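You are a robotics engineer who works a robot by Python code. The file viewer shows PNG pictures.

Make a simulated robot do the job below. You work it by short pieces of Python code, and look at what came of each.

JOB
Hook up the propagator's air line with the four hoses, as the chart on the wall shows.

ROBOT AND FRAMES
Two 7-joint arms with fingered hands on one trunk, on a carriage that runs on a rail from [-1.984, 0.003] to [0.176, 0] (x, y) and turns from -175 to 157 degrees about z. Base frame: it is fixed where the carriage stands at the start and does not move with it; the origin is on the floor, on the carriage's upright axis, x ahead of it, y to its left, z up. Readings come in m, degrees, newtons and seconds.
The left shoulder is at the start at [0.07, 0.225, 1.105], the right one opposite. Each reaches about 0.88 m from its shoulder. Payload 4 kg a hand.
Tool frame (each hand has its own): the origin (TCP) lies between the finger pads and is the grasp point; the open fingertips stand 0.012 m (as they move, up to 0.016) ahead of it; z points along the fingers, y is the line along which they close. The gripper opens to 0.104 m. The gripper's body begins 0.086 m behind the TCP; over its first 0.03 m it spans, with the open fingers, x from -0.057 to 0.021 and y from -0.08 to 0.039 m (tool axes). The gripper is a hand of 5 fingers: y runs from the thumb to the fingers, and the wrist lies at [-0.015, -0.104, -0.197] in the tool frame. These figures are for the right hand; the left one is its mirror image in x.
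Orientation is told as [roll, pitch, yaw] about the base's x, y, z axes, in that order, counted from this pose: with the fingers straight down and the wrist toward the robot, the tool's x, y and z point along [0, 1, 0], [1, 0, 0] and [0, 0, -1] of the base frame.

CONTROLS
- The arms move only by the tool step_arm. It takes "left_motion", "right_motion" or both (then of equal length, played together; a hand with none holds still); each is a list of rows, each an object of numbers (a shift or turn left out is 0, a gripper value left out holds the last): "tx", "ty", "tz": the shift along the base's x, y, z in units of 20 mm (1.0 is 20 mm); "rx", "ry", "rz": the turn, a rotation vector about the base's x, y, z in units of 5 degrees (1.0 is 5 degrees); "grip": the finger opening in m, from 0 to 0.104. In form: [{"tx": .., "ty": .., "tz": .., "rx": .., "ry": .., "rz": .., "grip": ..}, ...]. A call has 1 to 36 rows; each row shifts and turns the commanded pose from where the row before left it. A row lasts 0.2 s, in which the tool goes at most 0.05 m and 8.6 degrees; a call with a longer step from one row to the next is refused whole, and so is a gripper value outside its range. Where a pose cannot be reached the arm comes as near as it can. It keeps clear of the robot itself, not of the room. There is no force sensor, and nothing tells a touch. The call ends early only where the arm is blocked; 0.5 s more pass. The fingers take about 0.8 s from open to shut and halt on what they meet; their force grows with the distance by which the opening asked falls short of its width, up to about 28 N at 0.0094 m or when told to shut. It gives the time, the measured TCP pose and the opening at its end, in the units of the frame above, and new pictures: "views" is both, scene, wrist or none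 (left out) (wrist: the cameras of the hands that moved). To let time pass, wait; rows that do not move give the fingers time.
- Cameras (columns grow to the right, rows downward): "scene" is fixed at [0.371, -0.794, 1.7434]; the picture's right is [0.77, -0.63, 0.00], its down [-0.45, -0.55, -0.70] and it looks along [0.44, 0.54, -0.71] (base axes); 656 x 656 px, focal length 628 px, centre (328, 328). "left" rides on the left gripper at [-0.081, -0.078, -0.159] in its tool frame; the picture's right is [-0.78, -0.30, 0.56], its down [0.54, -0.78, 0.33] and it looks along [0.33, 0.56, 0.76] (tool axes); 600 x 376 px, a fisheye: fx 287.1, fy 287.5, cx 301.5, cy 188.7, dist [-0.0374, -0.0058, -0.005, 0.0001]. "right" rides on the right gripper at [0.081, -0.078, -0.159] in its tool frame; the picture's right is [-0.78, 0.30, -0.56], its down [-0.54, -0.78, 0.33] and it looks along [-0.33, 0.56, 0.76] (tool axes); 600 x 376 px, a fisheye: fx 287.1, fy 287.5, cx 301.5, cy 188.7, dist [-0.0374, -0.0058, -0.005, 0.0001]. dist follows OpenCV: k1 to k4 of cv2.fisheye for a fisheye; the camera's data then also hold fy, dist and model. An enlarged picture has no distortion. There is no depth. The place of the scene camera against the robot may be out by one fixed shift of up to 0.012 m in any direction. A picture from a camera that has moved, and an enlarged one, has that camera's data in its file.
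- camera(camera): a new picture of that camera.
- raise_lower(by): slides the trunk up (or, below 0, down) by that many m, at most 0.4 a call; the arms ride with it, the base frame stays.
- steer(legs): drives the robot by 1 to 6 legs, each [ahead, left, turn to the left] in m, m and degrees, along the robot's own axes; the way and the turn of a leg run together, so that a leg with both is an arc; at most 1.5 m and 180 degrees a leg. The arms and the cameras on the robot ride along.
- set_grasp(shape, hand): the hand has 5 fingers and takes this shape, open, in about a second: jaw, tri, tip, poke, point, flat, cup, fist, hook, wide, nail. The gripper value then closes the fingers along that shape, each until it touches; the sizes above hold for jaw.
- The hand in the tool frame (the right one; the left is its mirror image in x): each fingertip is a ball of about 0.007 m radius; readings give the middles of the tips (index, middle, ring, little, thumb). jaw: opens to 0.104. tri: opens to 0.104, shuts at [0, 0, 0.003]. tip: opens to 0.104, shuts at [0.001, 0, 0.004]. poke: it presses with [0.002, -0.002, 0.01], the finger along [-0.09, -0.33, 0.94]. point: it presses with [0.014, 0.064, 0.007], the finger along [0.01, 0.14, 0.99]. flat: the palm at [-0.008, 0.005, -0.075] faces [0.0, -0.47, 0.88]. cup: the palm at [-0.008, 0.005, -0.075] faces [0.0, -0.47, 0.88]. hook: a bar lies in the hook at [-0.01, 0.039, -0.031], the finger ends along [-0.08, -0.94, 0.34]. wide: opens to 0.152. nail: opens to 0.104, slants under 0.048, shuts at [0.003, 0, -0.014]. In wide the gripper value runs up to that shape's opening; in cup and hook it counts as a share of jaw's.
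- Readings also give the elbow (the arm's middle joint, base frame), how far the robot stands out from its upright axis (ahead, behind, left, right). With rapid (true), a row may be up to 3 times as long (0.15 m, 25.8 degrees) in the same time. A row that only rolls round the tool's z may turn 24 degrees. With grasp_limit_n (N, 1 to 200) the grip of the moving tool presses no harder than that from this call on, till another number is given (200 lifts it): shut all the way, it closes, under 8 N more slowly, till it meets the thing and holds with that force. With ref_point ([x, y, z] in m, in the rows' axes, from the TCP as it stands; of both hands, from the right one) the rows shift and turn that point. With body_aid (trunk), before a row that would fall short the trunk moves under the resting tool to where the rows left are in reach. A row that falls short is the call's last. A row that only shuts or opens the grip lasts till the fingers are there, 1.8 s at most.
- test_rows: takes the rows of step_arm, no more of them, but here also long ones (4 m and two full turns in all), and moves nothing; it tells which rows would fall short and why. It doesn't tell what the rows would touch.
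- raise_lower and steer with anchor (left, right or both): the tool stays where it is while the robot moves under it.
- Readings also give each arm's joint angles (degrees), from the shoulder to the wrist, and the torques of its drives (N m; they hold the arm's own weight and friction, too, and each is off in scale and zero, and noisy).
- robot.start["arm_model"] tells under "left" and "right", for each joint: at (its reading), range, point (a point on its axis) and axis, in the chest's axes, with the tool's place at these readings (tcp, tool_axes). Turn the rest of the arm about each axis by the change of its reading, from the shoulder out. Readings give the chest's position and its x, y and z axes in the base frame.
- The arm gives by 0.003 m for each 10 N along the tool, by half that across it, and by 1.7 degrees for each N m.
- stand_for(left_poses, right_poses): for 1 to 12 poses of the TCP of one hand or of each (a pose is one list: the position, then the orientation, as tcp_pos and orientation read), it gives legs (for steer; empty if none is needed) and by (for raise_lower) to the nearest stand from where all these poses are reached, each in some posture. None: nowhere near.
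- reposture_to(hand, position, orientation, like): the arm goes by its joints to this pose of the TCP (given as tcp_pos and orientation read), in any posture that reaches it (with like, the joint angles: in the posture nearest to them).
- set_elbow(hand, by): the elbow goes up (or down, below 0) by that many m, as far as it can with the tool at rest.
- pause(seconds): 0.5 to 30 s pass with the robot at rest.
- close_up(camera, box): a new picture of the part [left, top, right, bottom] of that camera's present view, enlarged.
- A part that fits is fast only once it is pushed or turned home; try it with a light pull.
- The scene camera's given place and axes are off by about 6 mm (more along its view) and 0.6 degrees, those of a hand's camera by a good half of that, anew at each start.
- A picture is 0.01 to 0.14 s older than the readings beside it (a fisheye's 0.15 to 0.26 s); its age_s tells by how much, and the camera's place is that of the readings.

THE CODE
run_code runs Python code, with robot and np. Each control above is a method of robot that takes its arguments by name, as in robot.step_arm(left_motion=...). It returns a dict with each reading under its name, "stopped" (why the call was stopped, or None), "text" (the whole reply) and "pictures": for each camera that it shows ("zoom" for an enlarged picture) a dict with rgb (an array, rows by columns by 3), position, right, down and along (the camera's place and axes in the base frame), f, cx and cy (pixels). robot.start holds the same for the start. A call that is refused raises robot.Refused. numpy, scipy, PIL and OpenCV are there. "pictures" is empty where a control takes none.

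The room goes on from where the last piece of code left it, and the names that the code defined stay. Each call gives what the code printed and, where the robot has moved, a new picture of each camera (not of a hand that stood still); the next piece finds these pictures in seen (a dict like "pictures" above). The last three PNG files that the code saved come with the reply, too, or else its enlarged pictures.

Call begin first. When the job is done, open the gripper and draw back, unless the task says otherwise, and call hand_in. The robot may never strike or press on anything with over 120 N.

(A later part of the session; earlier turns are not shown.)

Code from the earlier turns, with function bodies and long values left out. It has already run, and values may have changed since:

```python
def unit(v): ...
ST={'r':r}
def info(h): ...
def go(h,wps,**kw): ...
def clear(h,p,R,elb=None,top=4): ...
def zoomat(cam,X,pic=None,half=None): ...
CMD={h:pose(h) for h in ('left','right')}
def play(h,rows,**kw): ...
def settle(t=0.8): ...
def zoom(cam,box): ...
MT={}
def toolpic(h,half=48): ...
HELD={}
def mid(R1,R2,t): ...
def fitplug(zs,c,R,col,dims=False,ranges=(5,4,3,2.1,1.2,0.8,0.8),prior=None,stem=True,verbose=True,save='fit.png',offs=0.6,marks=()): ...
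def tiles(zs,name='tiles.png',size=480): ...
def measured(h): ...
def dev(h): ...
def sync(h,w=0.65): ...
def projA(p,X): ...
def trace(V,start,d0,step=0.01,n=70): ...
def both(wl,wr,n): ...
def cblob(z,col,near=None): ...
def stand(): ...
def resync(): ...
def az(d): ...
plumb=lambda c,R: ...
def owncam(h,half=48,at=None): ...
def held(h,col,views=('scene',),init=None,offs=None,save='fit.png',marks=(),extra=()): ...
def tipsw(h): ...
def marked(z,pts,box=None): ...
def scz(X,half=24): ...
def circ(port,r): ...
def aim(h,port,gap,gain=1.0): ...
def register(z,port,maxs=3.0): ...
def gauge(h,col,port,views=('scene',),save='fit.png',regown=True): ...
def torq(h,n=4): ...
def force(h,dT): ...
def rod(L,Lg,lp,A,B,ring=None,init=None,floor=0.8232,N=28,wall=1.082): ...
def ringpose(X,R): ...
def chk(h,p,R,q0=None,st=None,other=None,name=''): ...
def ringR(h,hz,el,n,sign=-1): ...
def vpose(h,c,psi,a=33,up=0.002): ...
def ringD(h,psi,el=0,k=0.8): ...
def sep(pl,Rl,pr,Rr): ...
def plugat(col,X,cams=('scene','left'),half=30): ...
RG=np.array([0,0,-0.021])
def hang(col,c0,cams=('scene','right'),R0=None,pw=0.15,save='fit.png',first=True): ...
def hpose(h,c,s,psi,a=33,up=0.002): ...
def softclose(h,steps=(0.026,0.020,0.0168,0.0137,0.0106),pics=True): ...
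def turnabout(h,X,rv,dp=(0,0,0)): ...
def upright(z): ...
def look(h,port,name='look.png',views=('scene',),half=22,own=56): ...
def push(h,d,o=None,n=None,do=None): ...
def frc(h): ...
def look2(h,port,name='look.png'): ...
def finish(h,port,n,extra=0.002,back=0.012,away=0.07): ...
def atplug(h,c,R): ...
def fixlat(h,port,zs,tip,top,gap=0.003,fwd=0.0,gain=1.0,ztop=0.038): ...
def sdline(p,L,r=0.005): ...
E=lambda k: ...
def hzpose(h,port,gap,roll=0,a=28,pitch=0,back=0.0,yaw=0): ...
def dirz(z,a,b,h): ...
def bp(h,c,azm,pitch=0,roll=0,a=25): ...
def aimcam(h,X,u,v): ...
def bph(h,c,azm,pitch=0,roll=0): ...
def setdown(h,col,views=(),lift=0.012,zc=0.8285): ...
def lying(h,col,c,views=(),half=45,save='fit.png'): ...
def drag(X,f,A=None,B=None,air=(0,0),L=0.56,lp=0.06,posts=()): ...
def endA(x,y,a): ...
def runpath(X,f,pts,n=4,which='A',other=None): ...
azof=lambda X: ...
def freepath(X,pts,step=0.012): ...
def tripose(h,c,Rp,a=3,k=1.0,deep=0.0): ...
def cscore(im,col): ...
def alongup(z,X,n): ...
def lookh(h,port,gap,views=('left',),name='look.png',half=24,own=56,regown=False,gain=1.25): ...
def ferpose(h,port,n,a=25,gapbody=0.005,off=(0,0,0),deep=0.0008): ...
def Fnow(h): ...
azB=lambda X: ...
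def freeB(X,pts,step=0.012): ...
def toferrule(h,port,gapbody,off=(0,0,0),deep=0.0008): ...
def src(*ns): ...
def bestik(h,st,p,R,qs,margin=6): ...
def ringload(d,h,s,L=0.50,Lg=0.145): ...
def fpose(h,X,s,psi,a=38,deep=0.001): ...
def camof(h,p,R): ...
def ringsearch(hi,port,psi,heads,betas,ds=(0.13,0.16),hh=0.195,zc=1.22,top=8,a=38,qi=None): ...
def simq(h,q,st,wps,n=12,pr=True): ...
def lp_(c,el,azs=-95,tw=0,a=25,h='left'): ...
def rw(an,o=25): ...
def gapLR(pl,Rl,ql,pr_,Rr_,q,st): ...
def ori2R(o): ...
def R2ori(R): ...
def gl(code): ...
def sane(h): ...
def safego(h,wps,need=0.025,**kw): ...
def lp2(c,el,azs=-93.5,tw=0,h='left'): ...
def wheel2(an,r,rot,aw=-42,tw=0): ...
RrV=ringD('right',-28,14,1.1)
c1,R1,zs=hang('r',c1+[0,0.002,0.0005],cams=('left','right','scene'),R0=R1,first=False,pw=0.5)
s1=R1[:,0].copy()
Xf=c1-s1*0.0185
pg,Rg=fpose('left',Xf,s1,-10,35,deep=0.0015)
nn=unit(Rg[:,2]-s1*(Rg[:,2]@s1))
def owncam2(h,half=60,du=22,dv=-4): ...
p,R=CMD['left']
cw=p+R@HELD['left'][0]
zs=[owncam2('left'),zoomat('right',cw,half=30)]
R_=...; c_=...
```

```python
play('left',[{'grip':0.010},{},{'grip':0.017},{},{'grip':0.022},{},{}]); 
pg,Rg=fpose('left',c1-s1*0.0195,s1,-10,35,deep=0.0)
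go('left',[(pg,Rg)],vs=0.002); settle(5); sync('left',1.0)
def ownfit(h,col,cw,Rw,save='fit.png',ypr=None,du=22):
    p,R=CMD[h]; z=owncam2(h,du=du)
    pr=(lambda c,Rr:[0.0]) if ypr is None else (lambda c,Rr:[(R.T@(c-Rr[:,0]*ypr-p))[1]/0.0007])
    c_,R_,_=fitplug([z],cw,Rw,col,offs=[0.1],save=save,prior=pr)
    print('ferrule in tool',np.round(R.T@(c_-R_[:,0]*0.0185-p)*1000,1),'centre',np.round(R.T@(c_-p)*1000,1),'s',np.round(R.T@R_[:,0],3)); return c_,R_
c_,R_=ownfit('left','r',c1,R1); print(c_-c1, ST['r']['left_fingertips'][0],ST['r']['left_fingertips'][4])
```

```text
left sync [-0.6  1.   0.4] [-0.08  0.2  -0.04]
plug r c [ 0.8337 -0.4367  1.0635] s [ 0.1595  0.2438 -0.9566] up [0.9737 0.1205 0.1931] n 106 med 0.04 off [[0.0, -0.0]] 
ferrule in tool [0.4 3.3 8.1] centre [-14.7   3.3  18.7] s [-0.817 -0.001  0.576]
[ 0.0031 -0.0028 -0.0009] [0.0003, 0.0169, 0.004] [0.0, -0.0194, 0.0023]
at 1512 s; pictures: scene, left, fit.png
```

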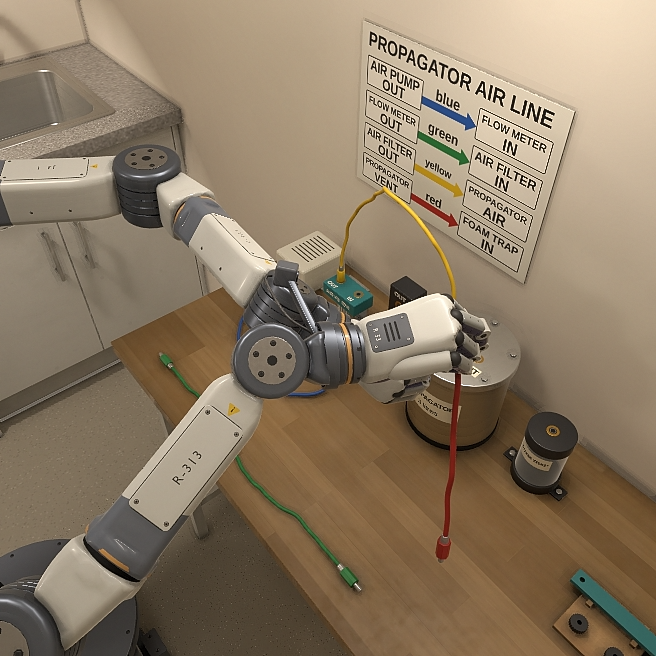

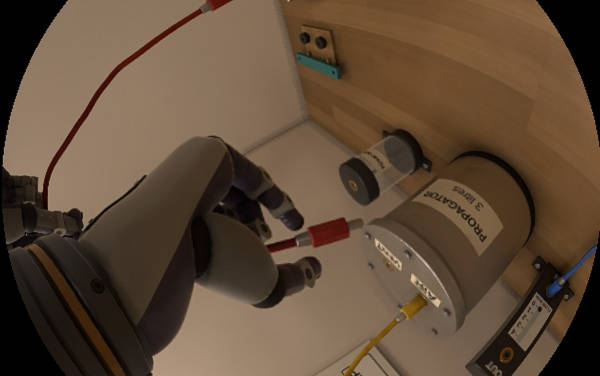

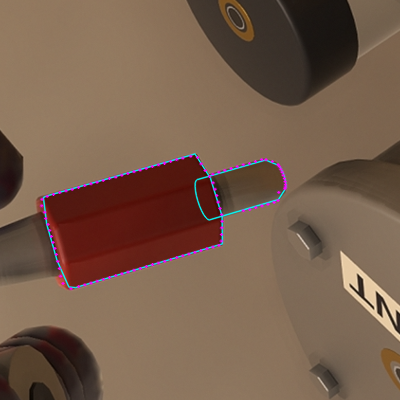

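```python
zs=softclose('left',(0.0165,0.0125,0.009,0.0055)); dev('left')
tiles(zs,size=450)
```

```text
0.0165 0.0168 [-0.001, 0.0144, 0.004] [-0.0007, -0.0151, 0.0031]
0.0125 0.01 [-0.0011, 0.0129, 0.0039] [0.0001, -0.0139, 0.0035]
0.009 0.0082 [-0.0001, 0.0125, 0.0038] [0.0004, -0.0114, 0.0027]
0.0055 0.0054 [-0.001, 0.0113, 0.0038] [0.0002, -0.0098, 0.003]
left dev [-0. -0. -0.] [-0.  0. -0.]
at 1524 s; pictures: scene, left, tiles.png
```

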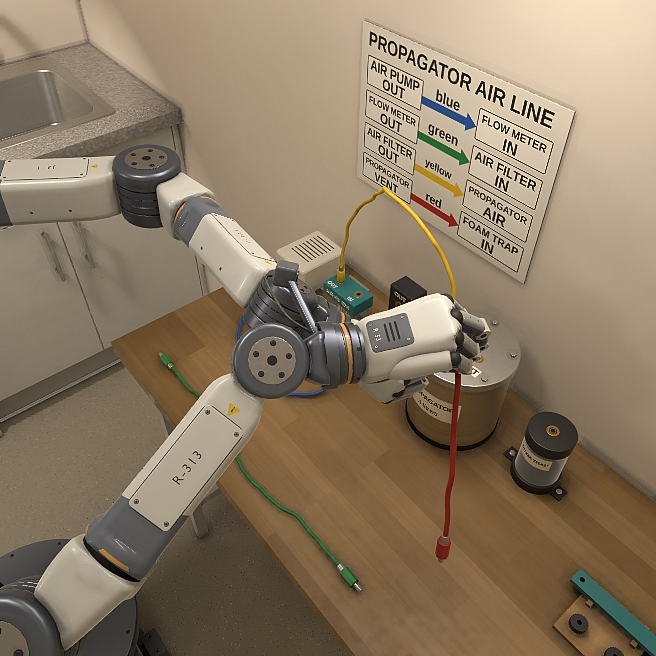

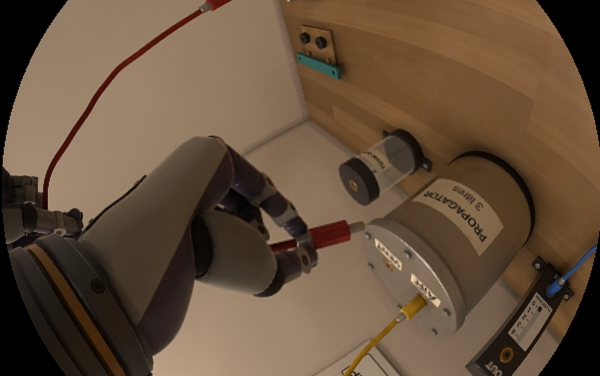

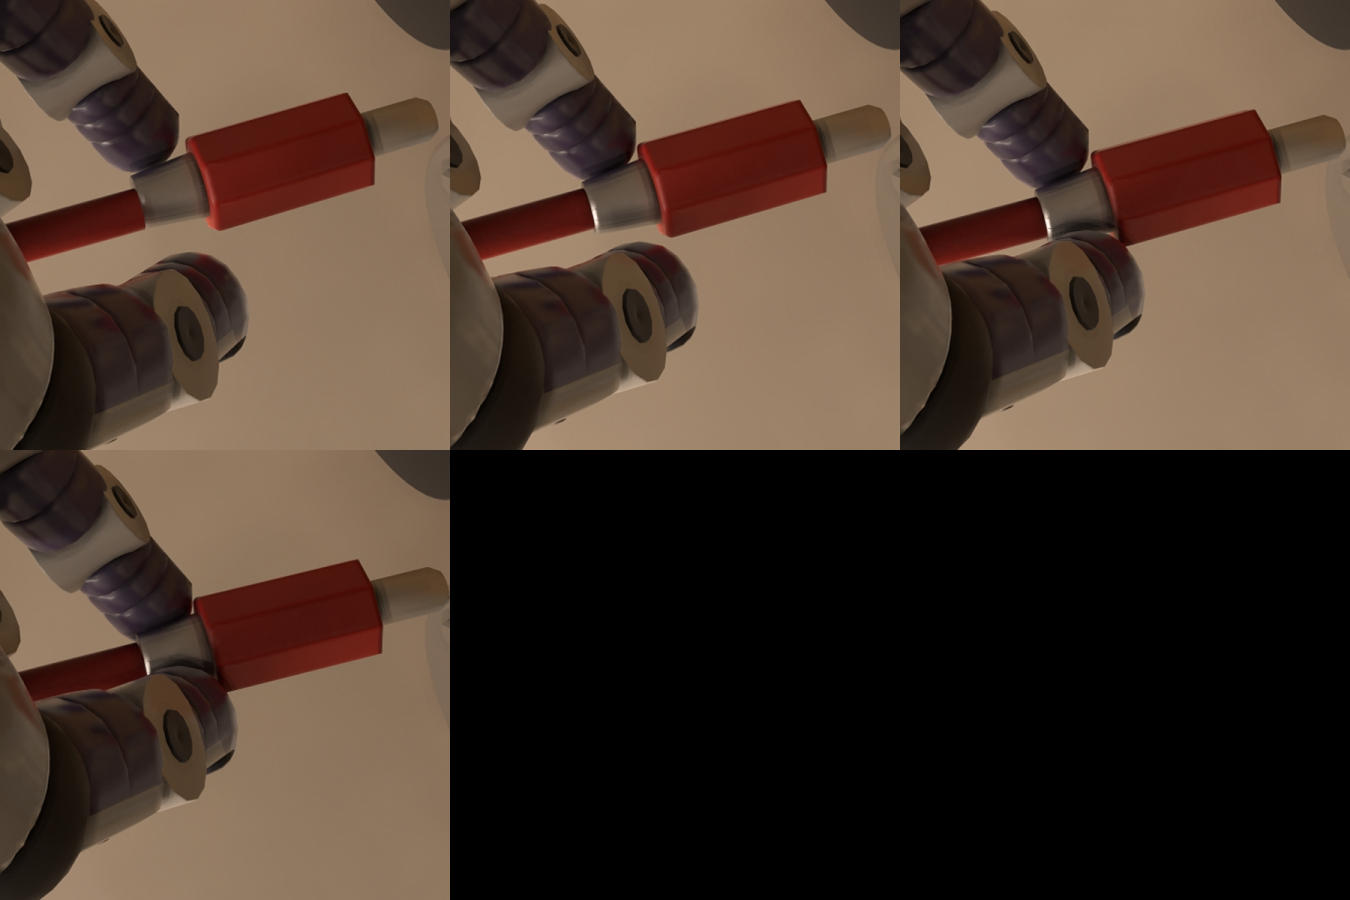

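```python
zs=softclose('left',(0.0024,))
p,R=CMD['left']; c_,R_=ownfit('left','r',c1,R1,ypr=0.0185); HELD['left']=(R.T@(c_-p),R.T@R_)
pU,RU=fpose('left',Xf+[0.02,0,0.0],[0,0,-1],-10,35,deep=0)
X2=pU+az(228)*0.105+[0,0,0.178]
print(sep(pU,RU,X2-RrV@RG,RrV))
ok=both([(pU,RU)],[(X2-RrV@RG,RrV)],[14]); settle(1.5); sync('left'); z2=toolpic('left')
p,R=CMD['left']; c_,R_=ownfit('left','r',p+R@HELD['left'][0],R@HELD['left'][1],ypr=0.0185,save='fit2.png')
tiles([zs[0],z2,scz(c_,30)],size=500)
```

```text
0.0024 0.0041 [-0.0009, 0.009, 0.0037] [0.0008, -0.0102, 0.0019]
plug r c [ 0.8305 -0.4325  1.0648] s [ 0.1898  0.2725 -0.9432] up [0.9572 0.1626 0.2396] n 102 med 0.05 off [[-0.0, -0.0]] 
ferrule in tool [-1.5  0.2  4.1] centre [-16.3  -0.5  15.1] s [-0.802 -0.037  0.596]
(0.046, np.float64(0.0), array([ 80.,  19., -79.,  70.,  33., -46., -14.]), array([ 74.,  17., -55.,  76.,   8., -47.,  65.]))
left sync [-0.5 -0.3 -0.7] [ 0.28 -0.51  0.09]
plug r c [ 0.8503 -0.4382  1.0617] s [ 0.0742  0.0592 -0.9955] up [0.9849 0.1522 0.0824] n 110 med 0.06 off [[-0.0, -0.0]] 
ferrule in tool [-0.8  0.5  5.7] centre [-15.3  -0.8  17.2] s [-0.783 -0.067  0.619]
at 1536 s; pictures: scene, right, left, fit.png, fit2.png, tiles.png
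```

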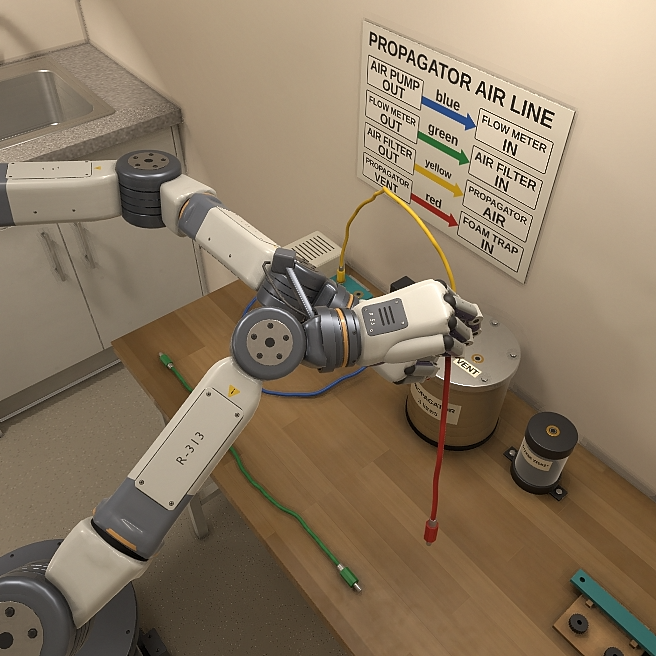

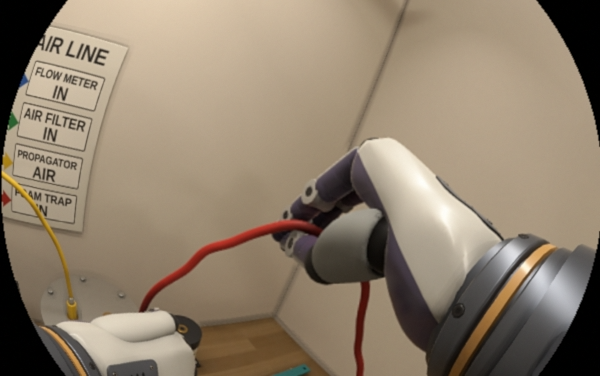

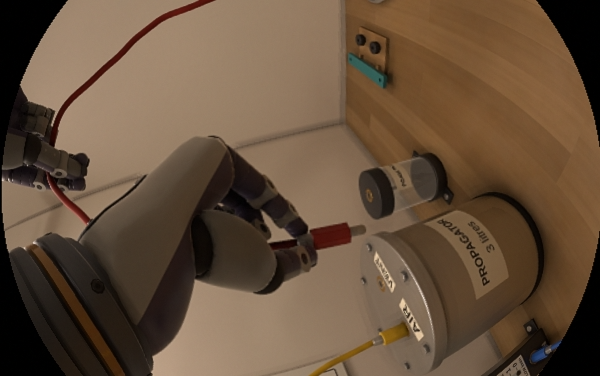

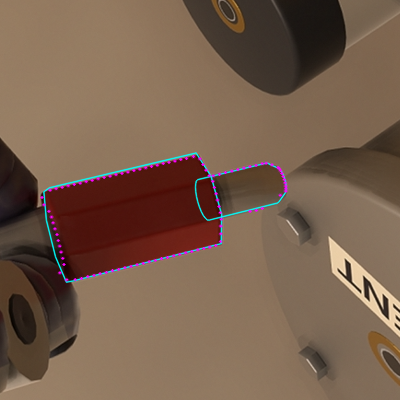

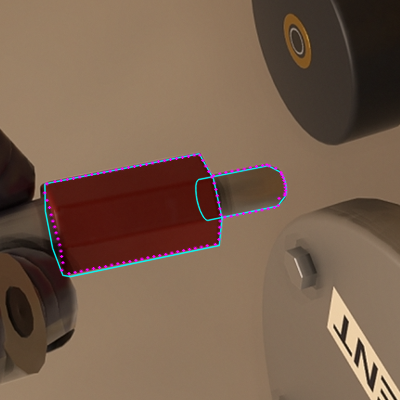

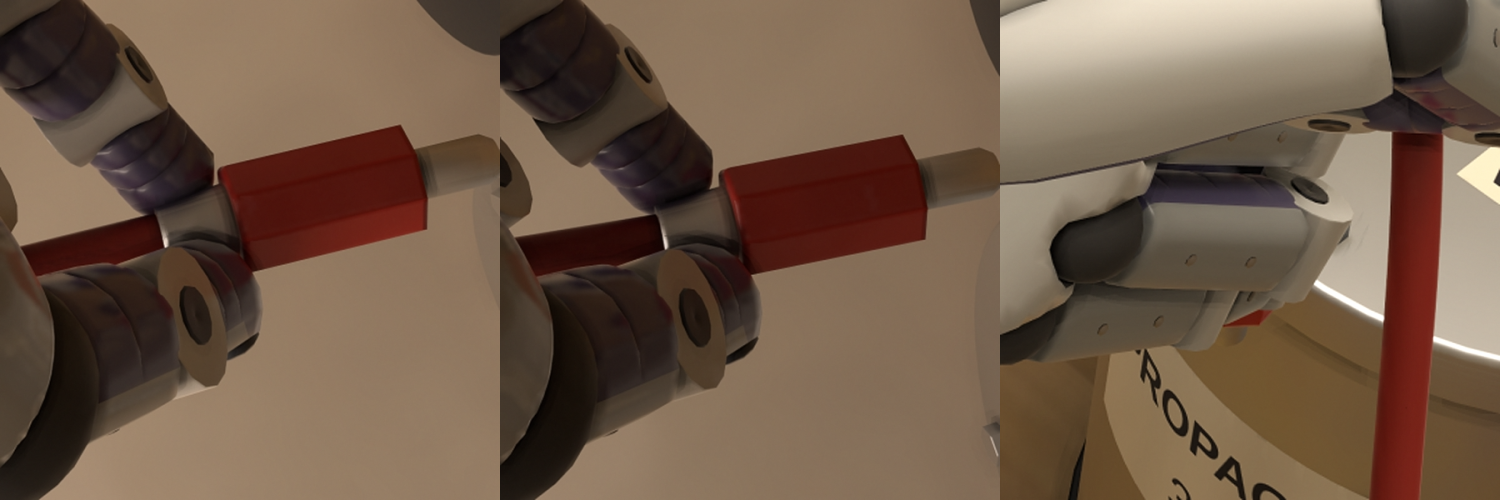

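```python
p,R=CMD['left']; HELD['left']=(R.T@(c_-p),R.T@R_)
pH,RH=aim('left','VENT',0.014,gain=1.2)
X3=pH+az(228)*0.11+[0,0,0.172]
print(R2ori(RH),sep(pH,RH,X3-RrV@RG,RrV),clear('left',pH,RH))
pm=(p+pH)/2; pm[2]=p[2]; Xm=(X2+X3)/2; Xm[2]=X2[2]
ok=both([(pm,mid(R,RH,0.5)),(pH,RH)],[(Xm-RrV@RG,RrV),(X3-RrV@RG,RrV)],[9,10]); print(ok); settle(2); sync('left'); info('left'); info('right')
def lookf(h,port,gap,views=('scene',),name='look.png',half=20,regown=True,gain=1.3,own=48,du=30):
    global owncam
    oc=owncam
    try:
        owncam=lambda h_,hf=48,at=None: owncam2(h_,own,du=du,dv=-6)
        return lookh(h,port,gap,views=views,name=name,half=half,regown=regown,gain=gain)
    finally: owncam=oc
zs=lookf('left','VENT',0.014,own=56,du=40)
```

```text
[ 50.9574  -4.6556 -99.7716] (0.053, np.float64(0.0001), array([ 82.,  10., -78.,  30.,  75., -25., -57.]), array([ 86.,  -8., -59.,  23.,   4., -21.,  69.])) [(0.008, 'thb2', 'yellow'), (0.019, 'thb', 'yellow'), (0.04, 'base', 'yellow'), (0.041, 'palm', 'yellow')]
True
left sync [ 1.1  0.8 -0.2] [-0.1  -0.21  0.06]
left [0.9715, -0.4337, 1.0641] [51.2, -4.7, -99.7] open 0.0022 q [80.8, 9.4, -76.8, 28.5, 74.3, -24.2, -59.1] elb [0.6532, -0.0402, 1.2092] chest [0.1743, -0.0001, 1.2582] -37.8
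right [0.9117, -0.5208, 1.2228] [20.7, -46.8, -43.4] open 0.0 q [84.4, -8.1, -58.1, 24.2, 0.5, -21.2, 70.5] elb [0.3943, -0.3731, 1.2372] chest [0.1743, -0.0001, 1.2582] -37.8
 reg [1.07 0.85 0.17]
 reg [0.02 0.07 0.14]
at 1546 s; pictures: scene, right, left, look.png
```

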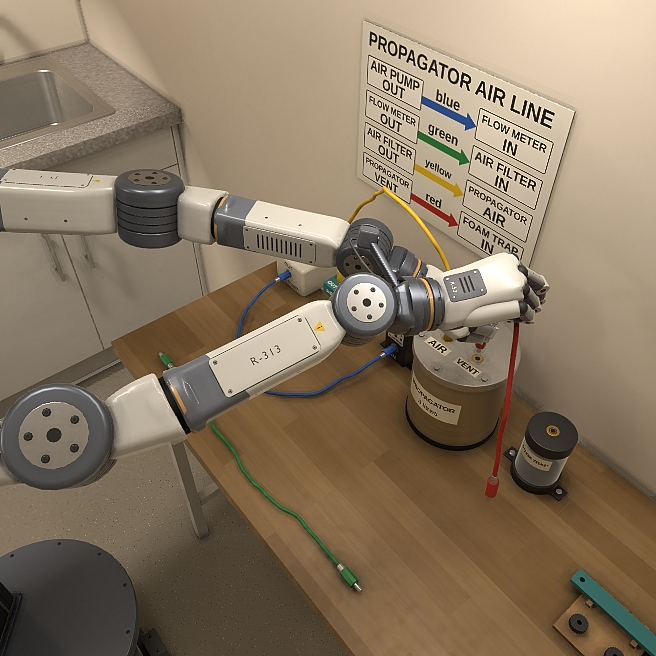

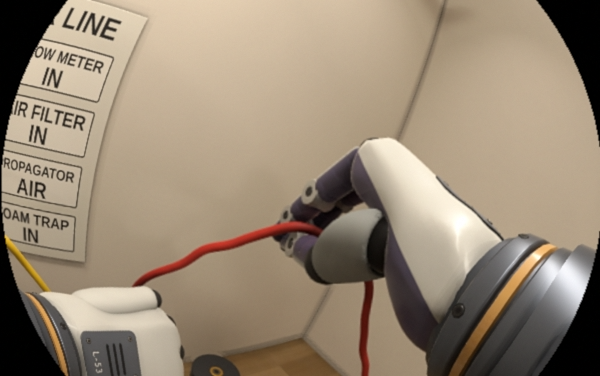

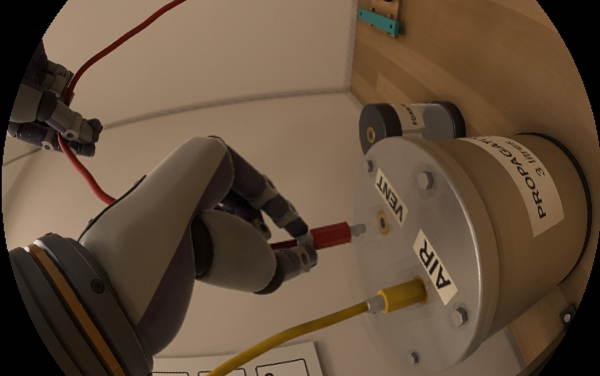

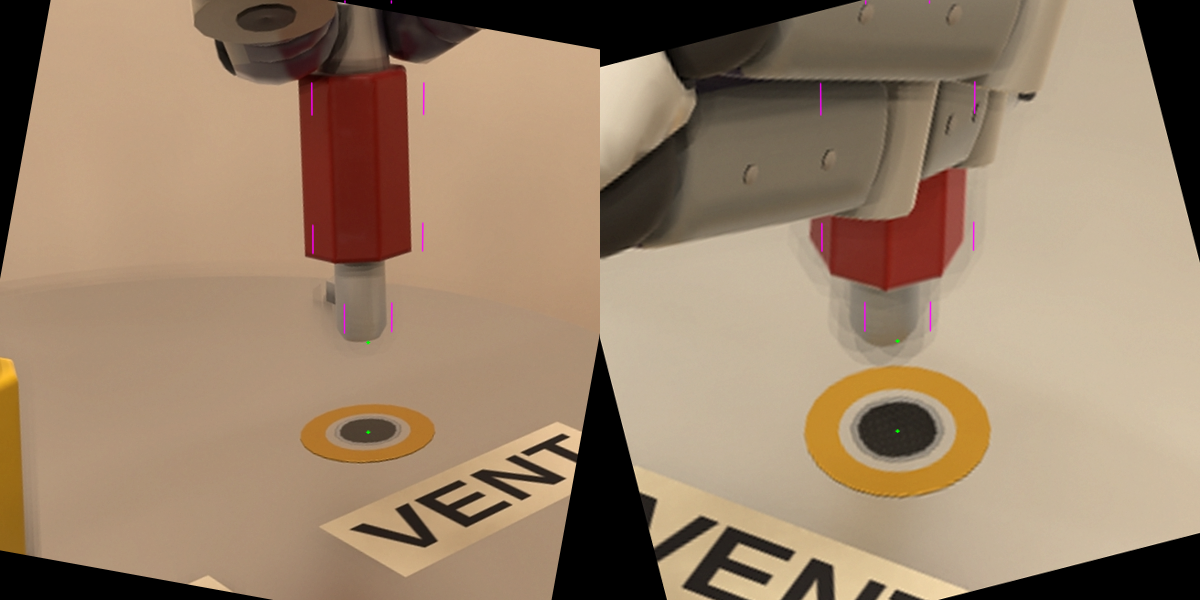

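```python
pN,RN=fixlat('left','VENT',zs,(-7.5,-13.5),(-15,-6),gap=0.014,fwd=0.011)
d_=pN-CMD['left'][0]; ok=both([(pN,RN)],[(CMD['right'][0]+[0,0,-0.011],None)],[8]); settle(1.0); dev('left')
zs=lookf('left','VENT',0.003,own=48,du=34)
```

```text
px/mm [7.  9.6] tip [-0.3  1.5  0. ] top [1.5 1.6 0. ] lean 2.6
left dev [ 1.4 -0.2  0.2] [-0.35 -0.07 -0.04]
 reg [0.85 1.21 0.17]
 reg [0.02 0.02 0.12]
at 1552 s; pictures: scene, right, left, look.png
```

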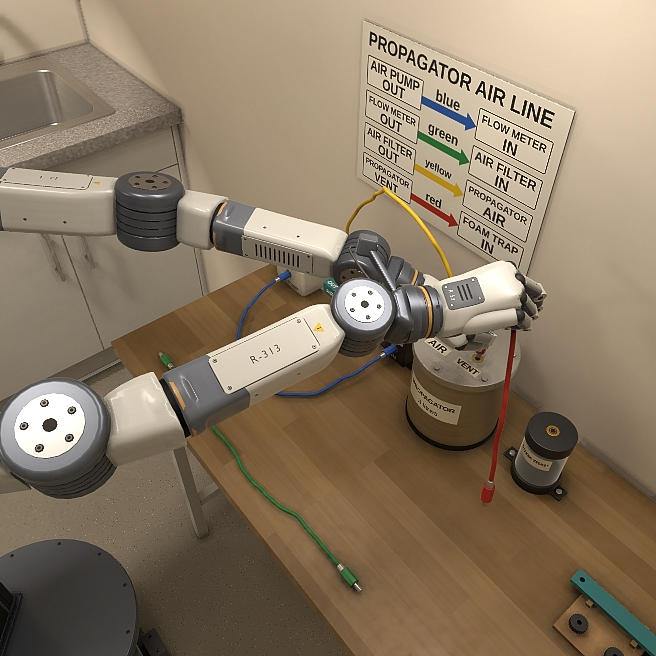

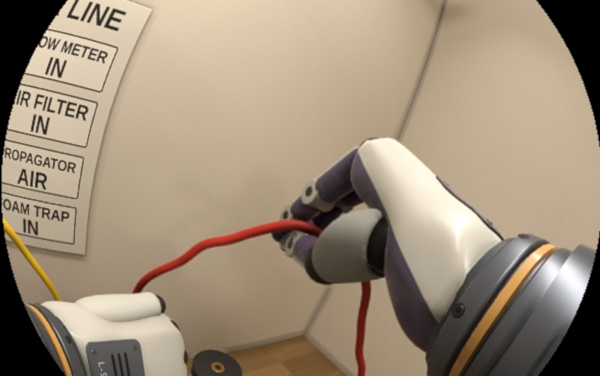

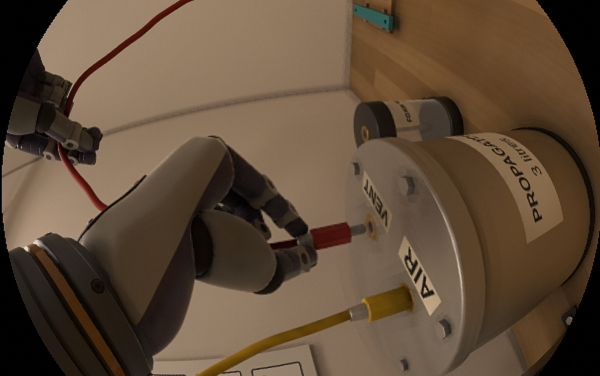

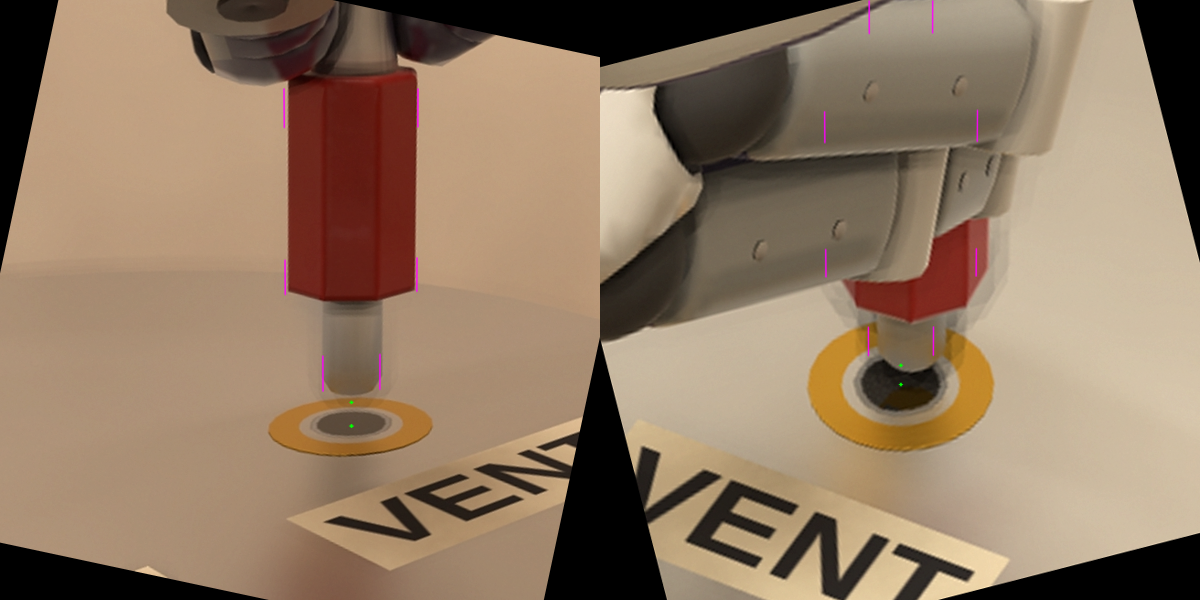

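```python
pN,RN=fixlat('left','VENT',zs,(1,11),(1.5,11),gap=0.003,fwd=0.0)
go('left',[(pN,RN)],n=3); settle(0.6); T0=torq('left',2)
push('left',[0,0,-0.005],'right',n=4); settle(0.8); dev('left'); Fnow('left')
zs=lookf('left','VENT',-0.002,own=48,du=30)
```

```text
px/mm [8.4 9.6] tip [ 0.9 -0.8  0. ] top [ 0.9 -0.8  0. ] lean 0.1
left dev [ 1.2 -1.7  1.6] [-0.36 -0.09 -0.02]
F [ 0.5 -0.7 -0.2]
 reg [0.6  2.   0.15]
 reg [ 0.02 -0.03  0.11]
at 1560 s; pictures: scene, right, left, look.png
```

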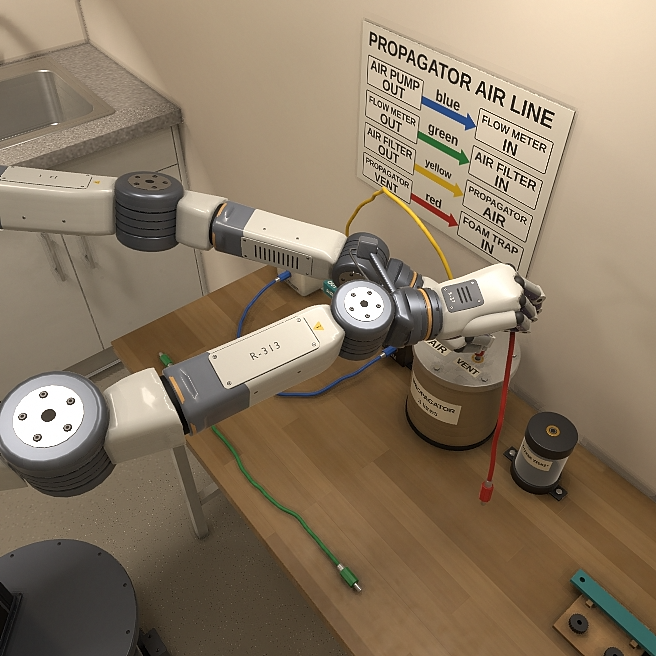

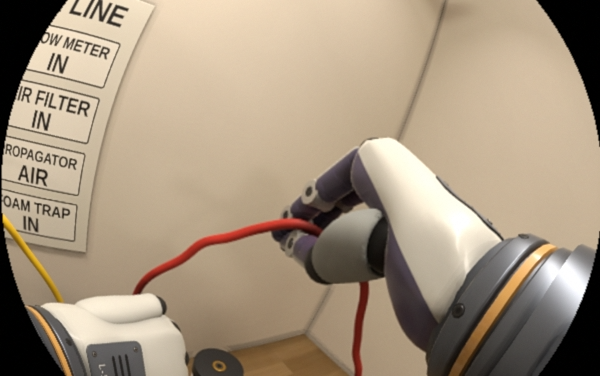

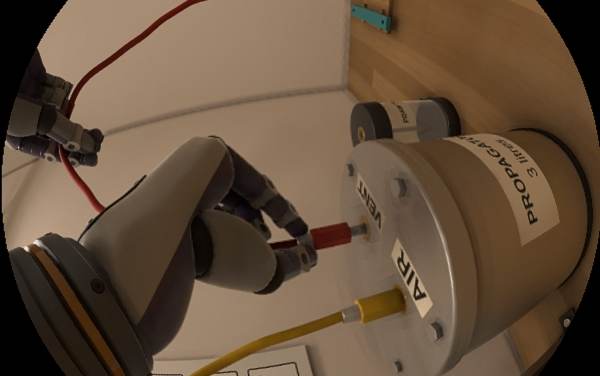

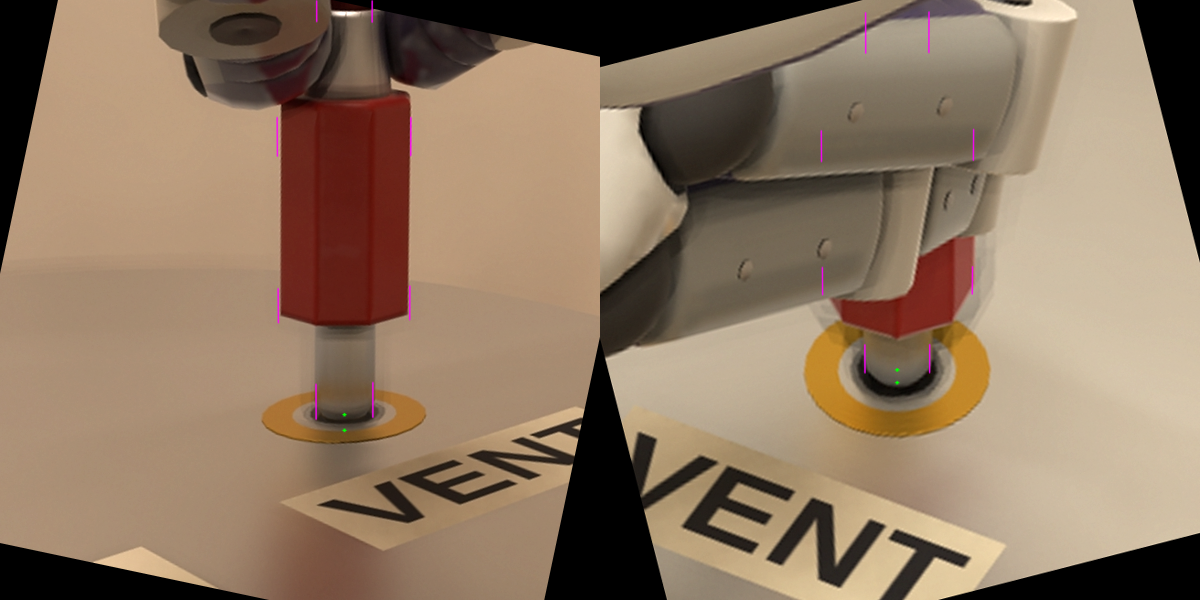

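```python
push('left',[0,0,-0.009],'right',n=6); settle(0.8); dev('left'); Fnow('left')
zs=lookf('left','VENT',-0.009,own=48,du=24)
```

```text
left dev [ 0.3 -0.9  3.6] [-0.54 -0.11 -0.07]
F [ 0.  -0.4 -4.1]
 reg [-0.59  1.04  0.01]
 reg [-0.08 -0.08  0.1 ]
at 1566 s; pictures: scene, right, left, look.png
```

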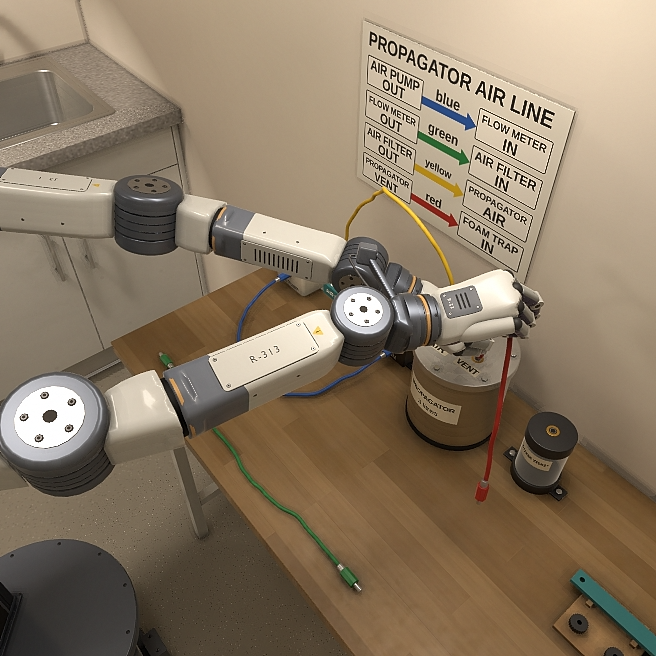

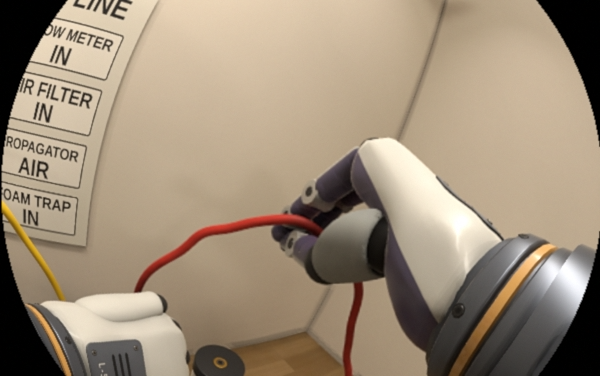

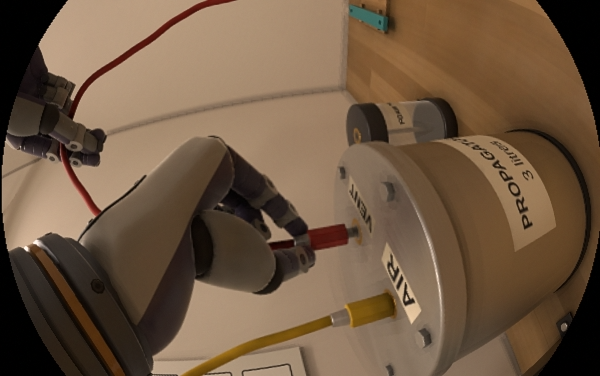

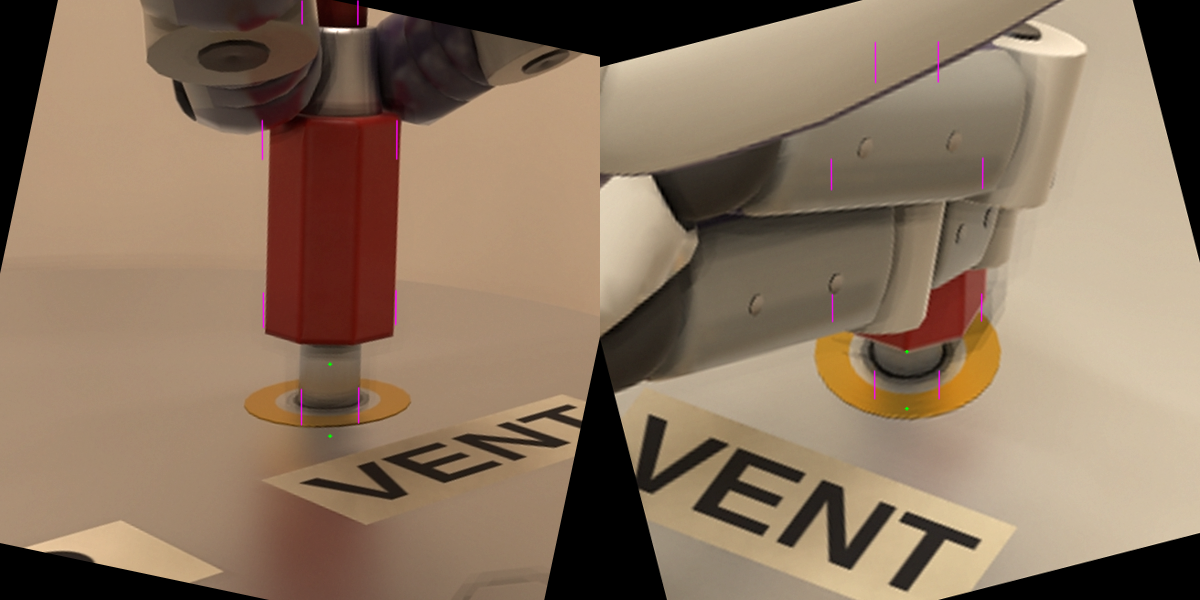

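```python
push('left',[0.0,0.0006,-0.005],'right',n=4,do=[0,0,0.001]); settle(0.8); dev('left'); Fnow('left')
zs=lookf('left','VENT',-0.009,own=48,du=20)
```

```text
left dev [-0.2 -2.1  5. ] [-0.55 -0.24 -0.16]
F [-0.3  0.3 -5.8]
 reg [ 1.73 -1.2   0.06]
 reg [-0.18 -0.18  0.1 ]
at 1572 s; pictures: scene, left, look.png
```

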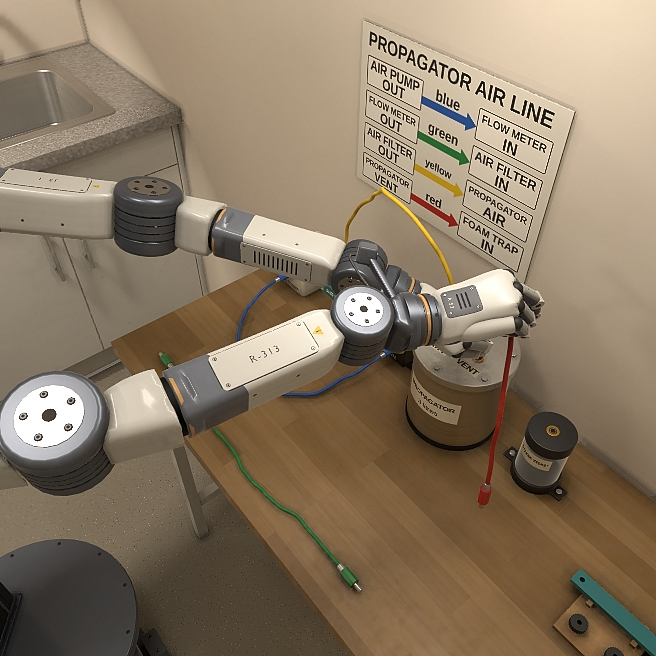

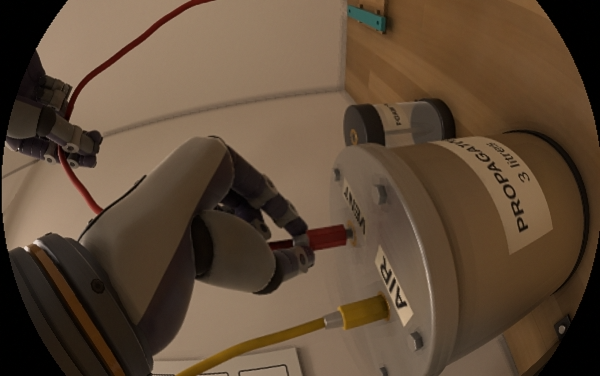

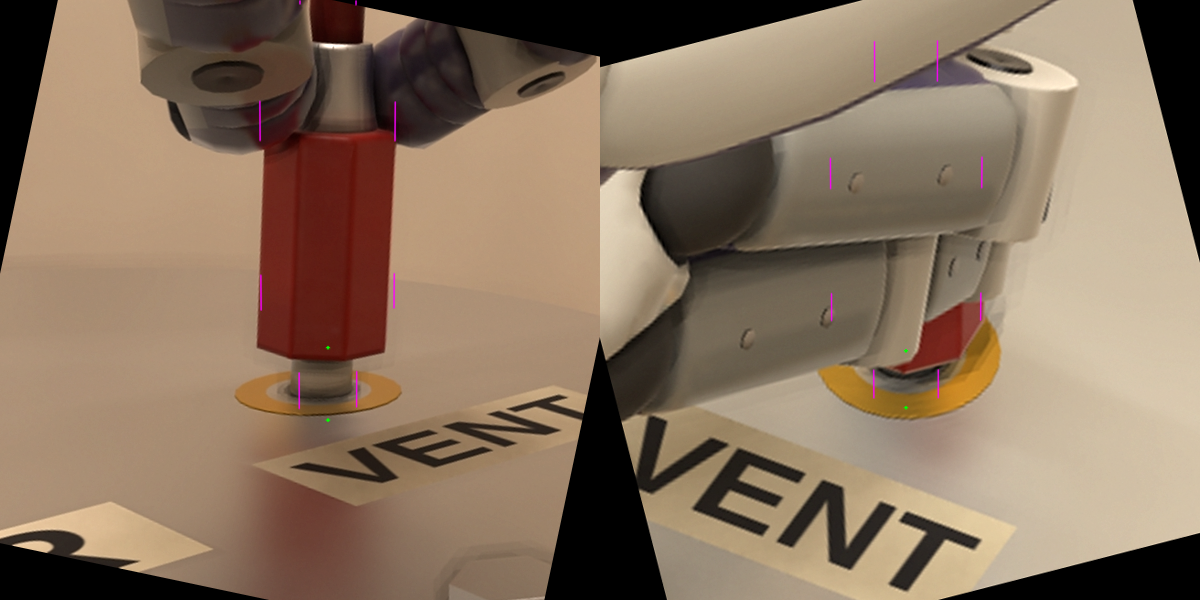

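```python
push('left',[0.0009,0.0011,0.0],n=2); push('left',[0.0,0.0004,-0.006],'right',n=4,do=[0,0,-0.002]); settle(0.8); dev('left'); Fnow('left')
zs=lookf('left','VENT',-0.011,own=48,du=20)
```

```text
left dev [-0.2 -0.1  7.9] [-0.92 -0.41 -0.18]
F [ -1.    2.3 -10. ]
 reg [ 1.54 -1.8   0.02]
 reg [-0.18 -0.13  0.09]
at 1578 s; pictures: scene, look.png
```

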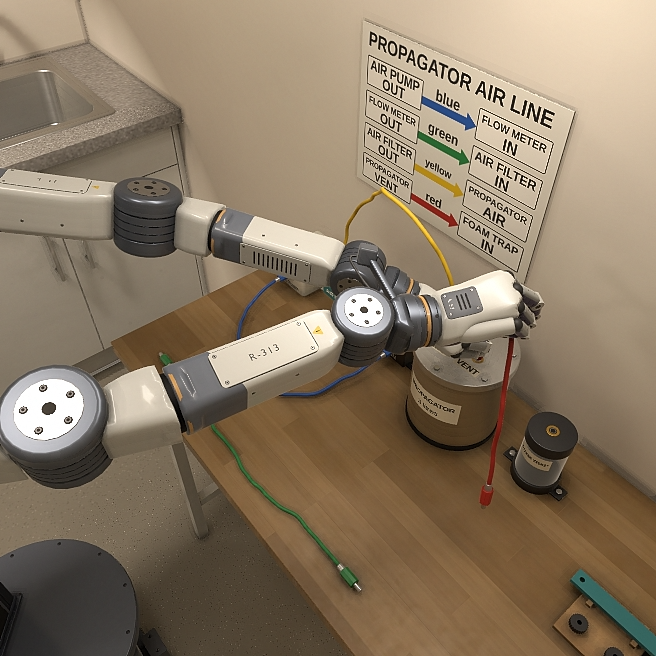

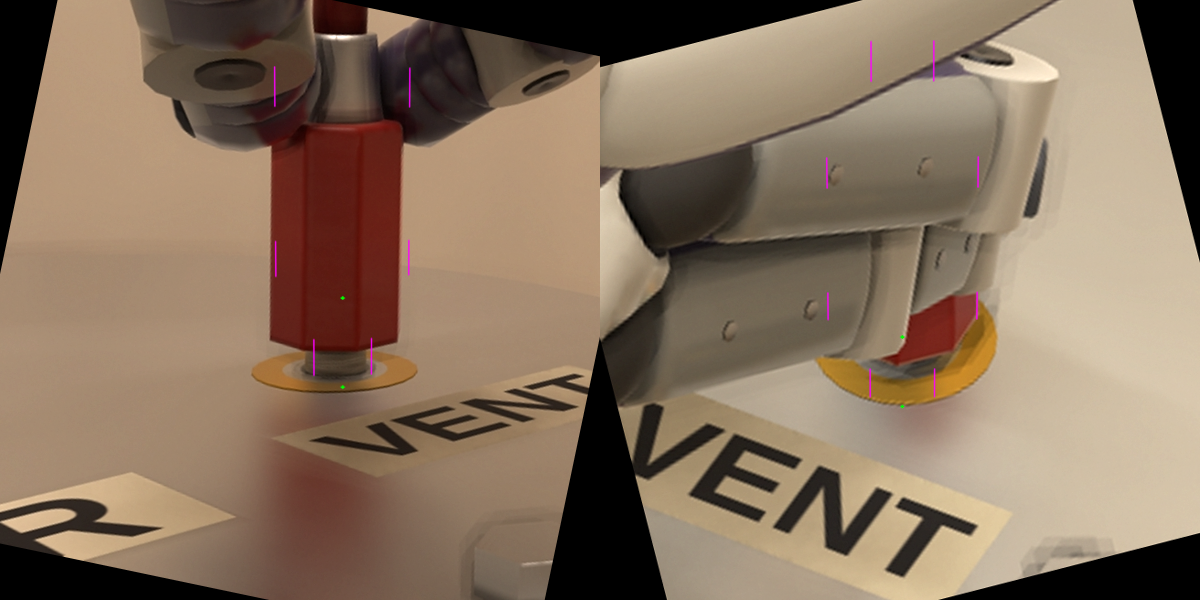

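```python
push('left',[-0.0004,0.0002,-0.003],n=2); settle(0.8); dev('left'); Fnow('left')
zs=lookf('left','VENT',-0.013,own=48,du=18)
```

```text
left dev [-1.5 -2.  10.8] [-1.01 -0.61 -0.17]
F [ -0.2   1.1 -12.1]
 reg [ 0.88 -1.75  0.02]
 reg [-0.23 -0.13  0.08]
at 1583 s; pictures: scene, left, look.png
```

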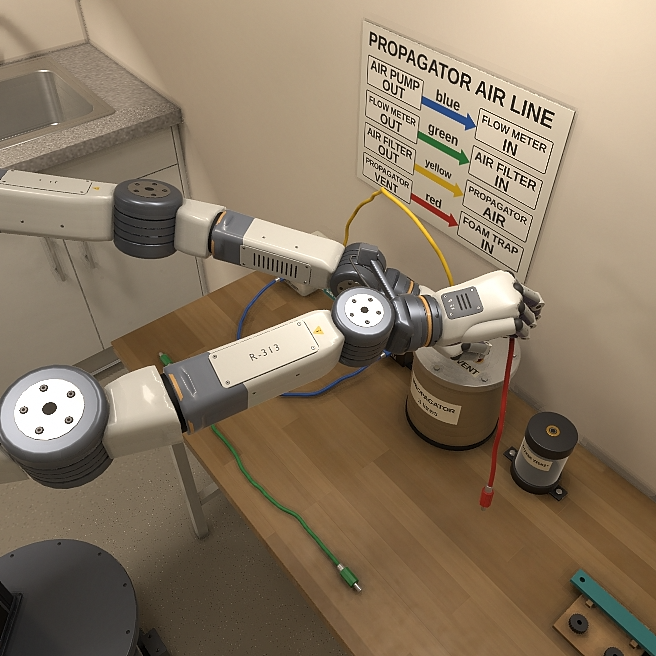

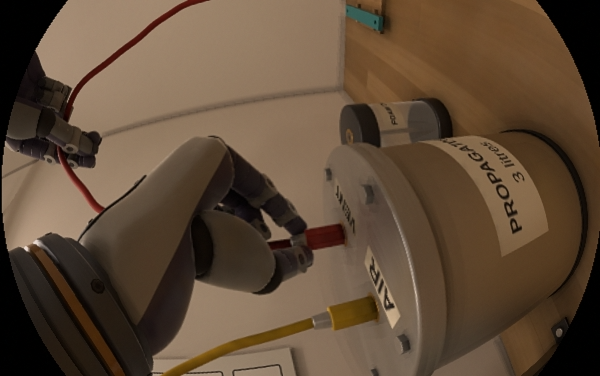

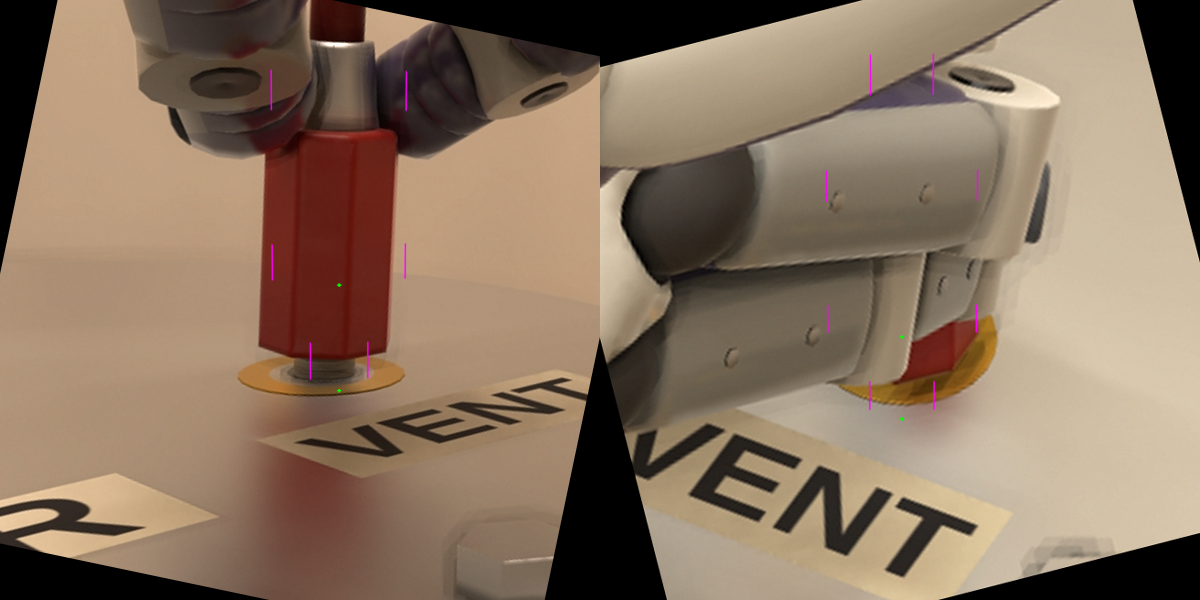

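```python
push('left',[0.0009,0.0012,-0.0025],n=3); settle(0.8); dev('left'); Fnow('left')
zs=lookf('left','VENT',-0.013,own=48,du=18)
```

```text
left dev [-0.9 -2.7  9.3] [-0.89 -0.48 -0.29]
F [-1.4  3.3 -9.6]
 reg [ 0.1  -2.7   0.02]
 reg [-0.18 -0.13  0.07]
at 1587 s; pictures: scene, look.png
```

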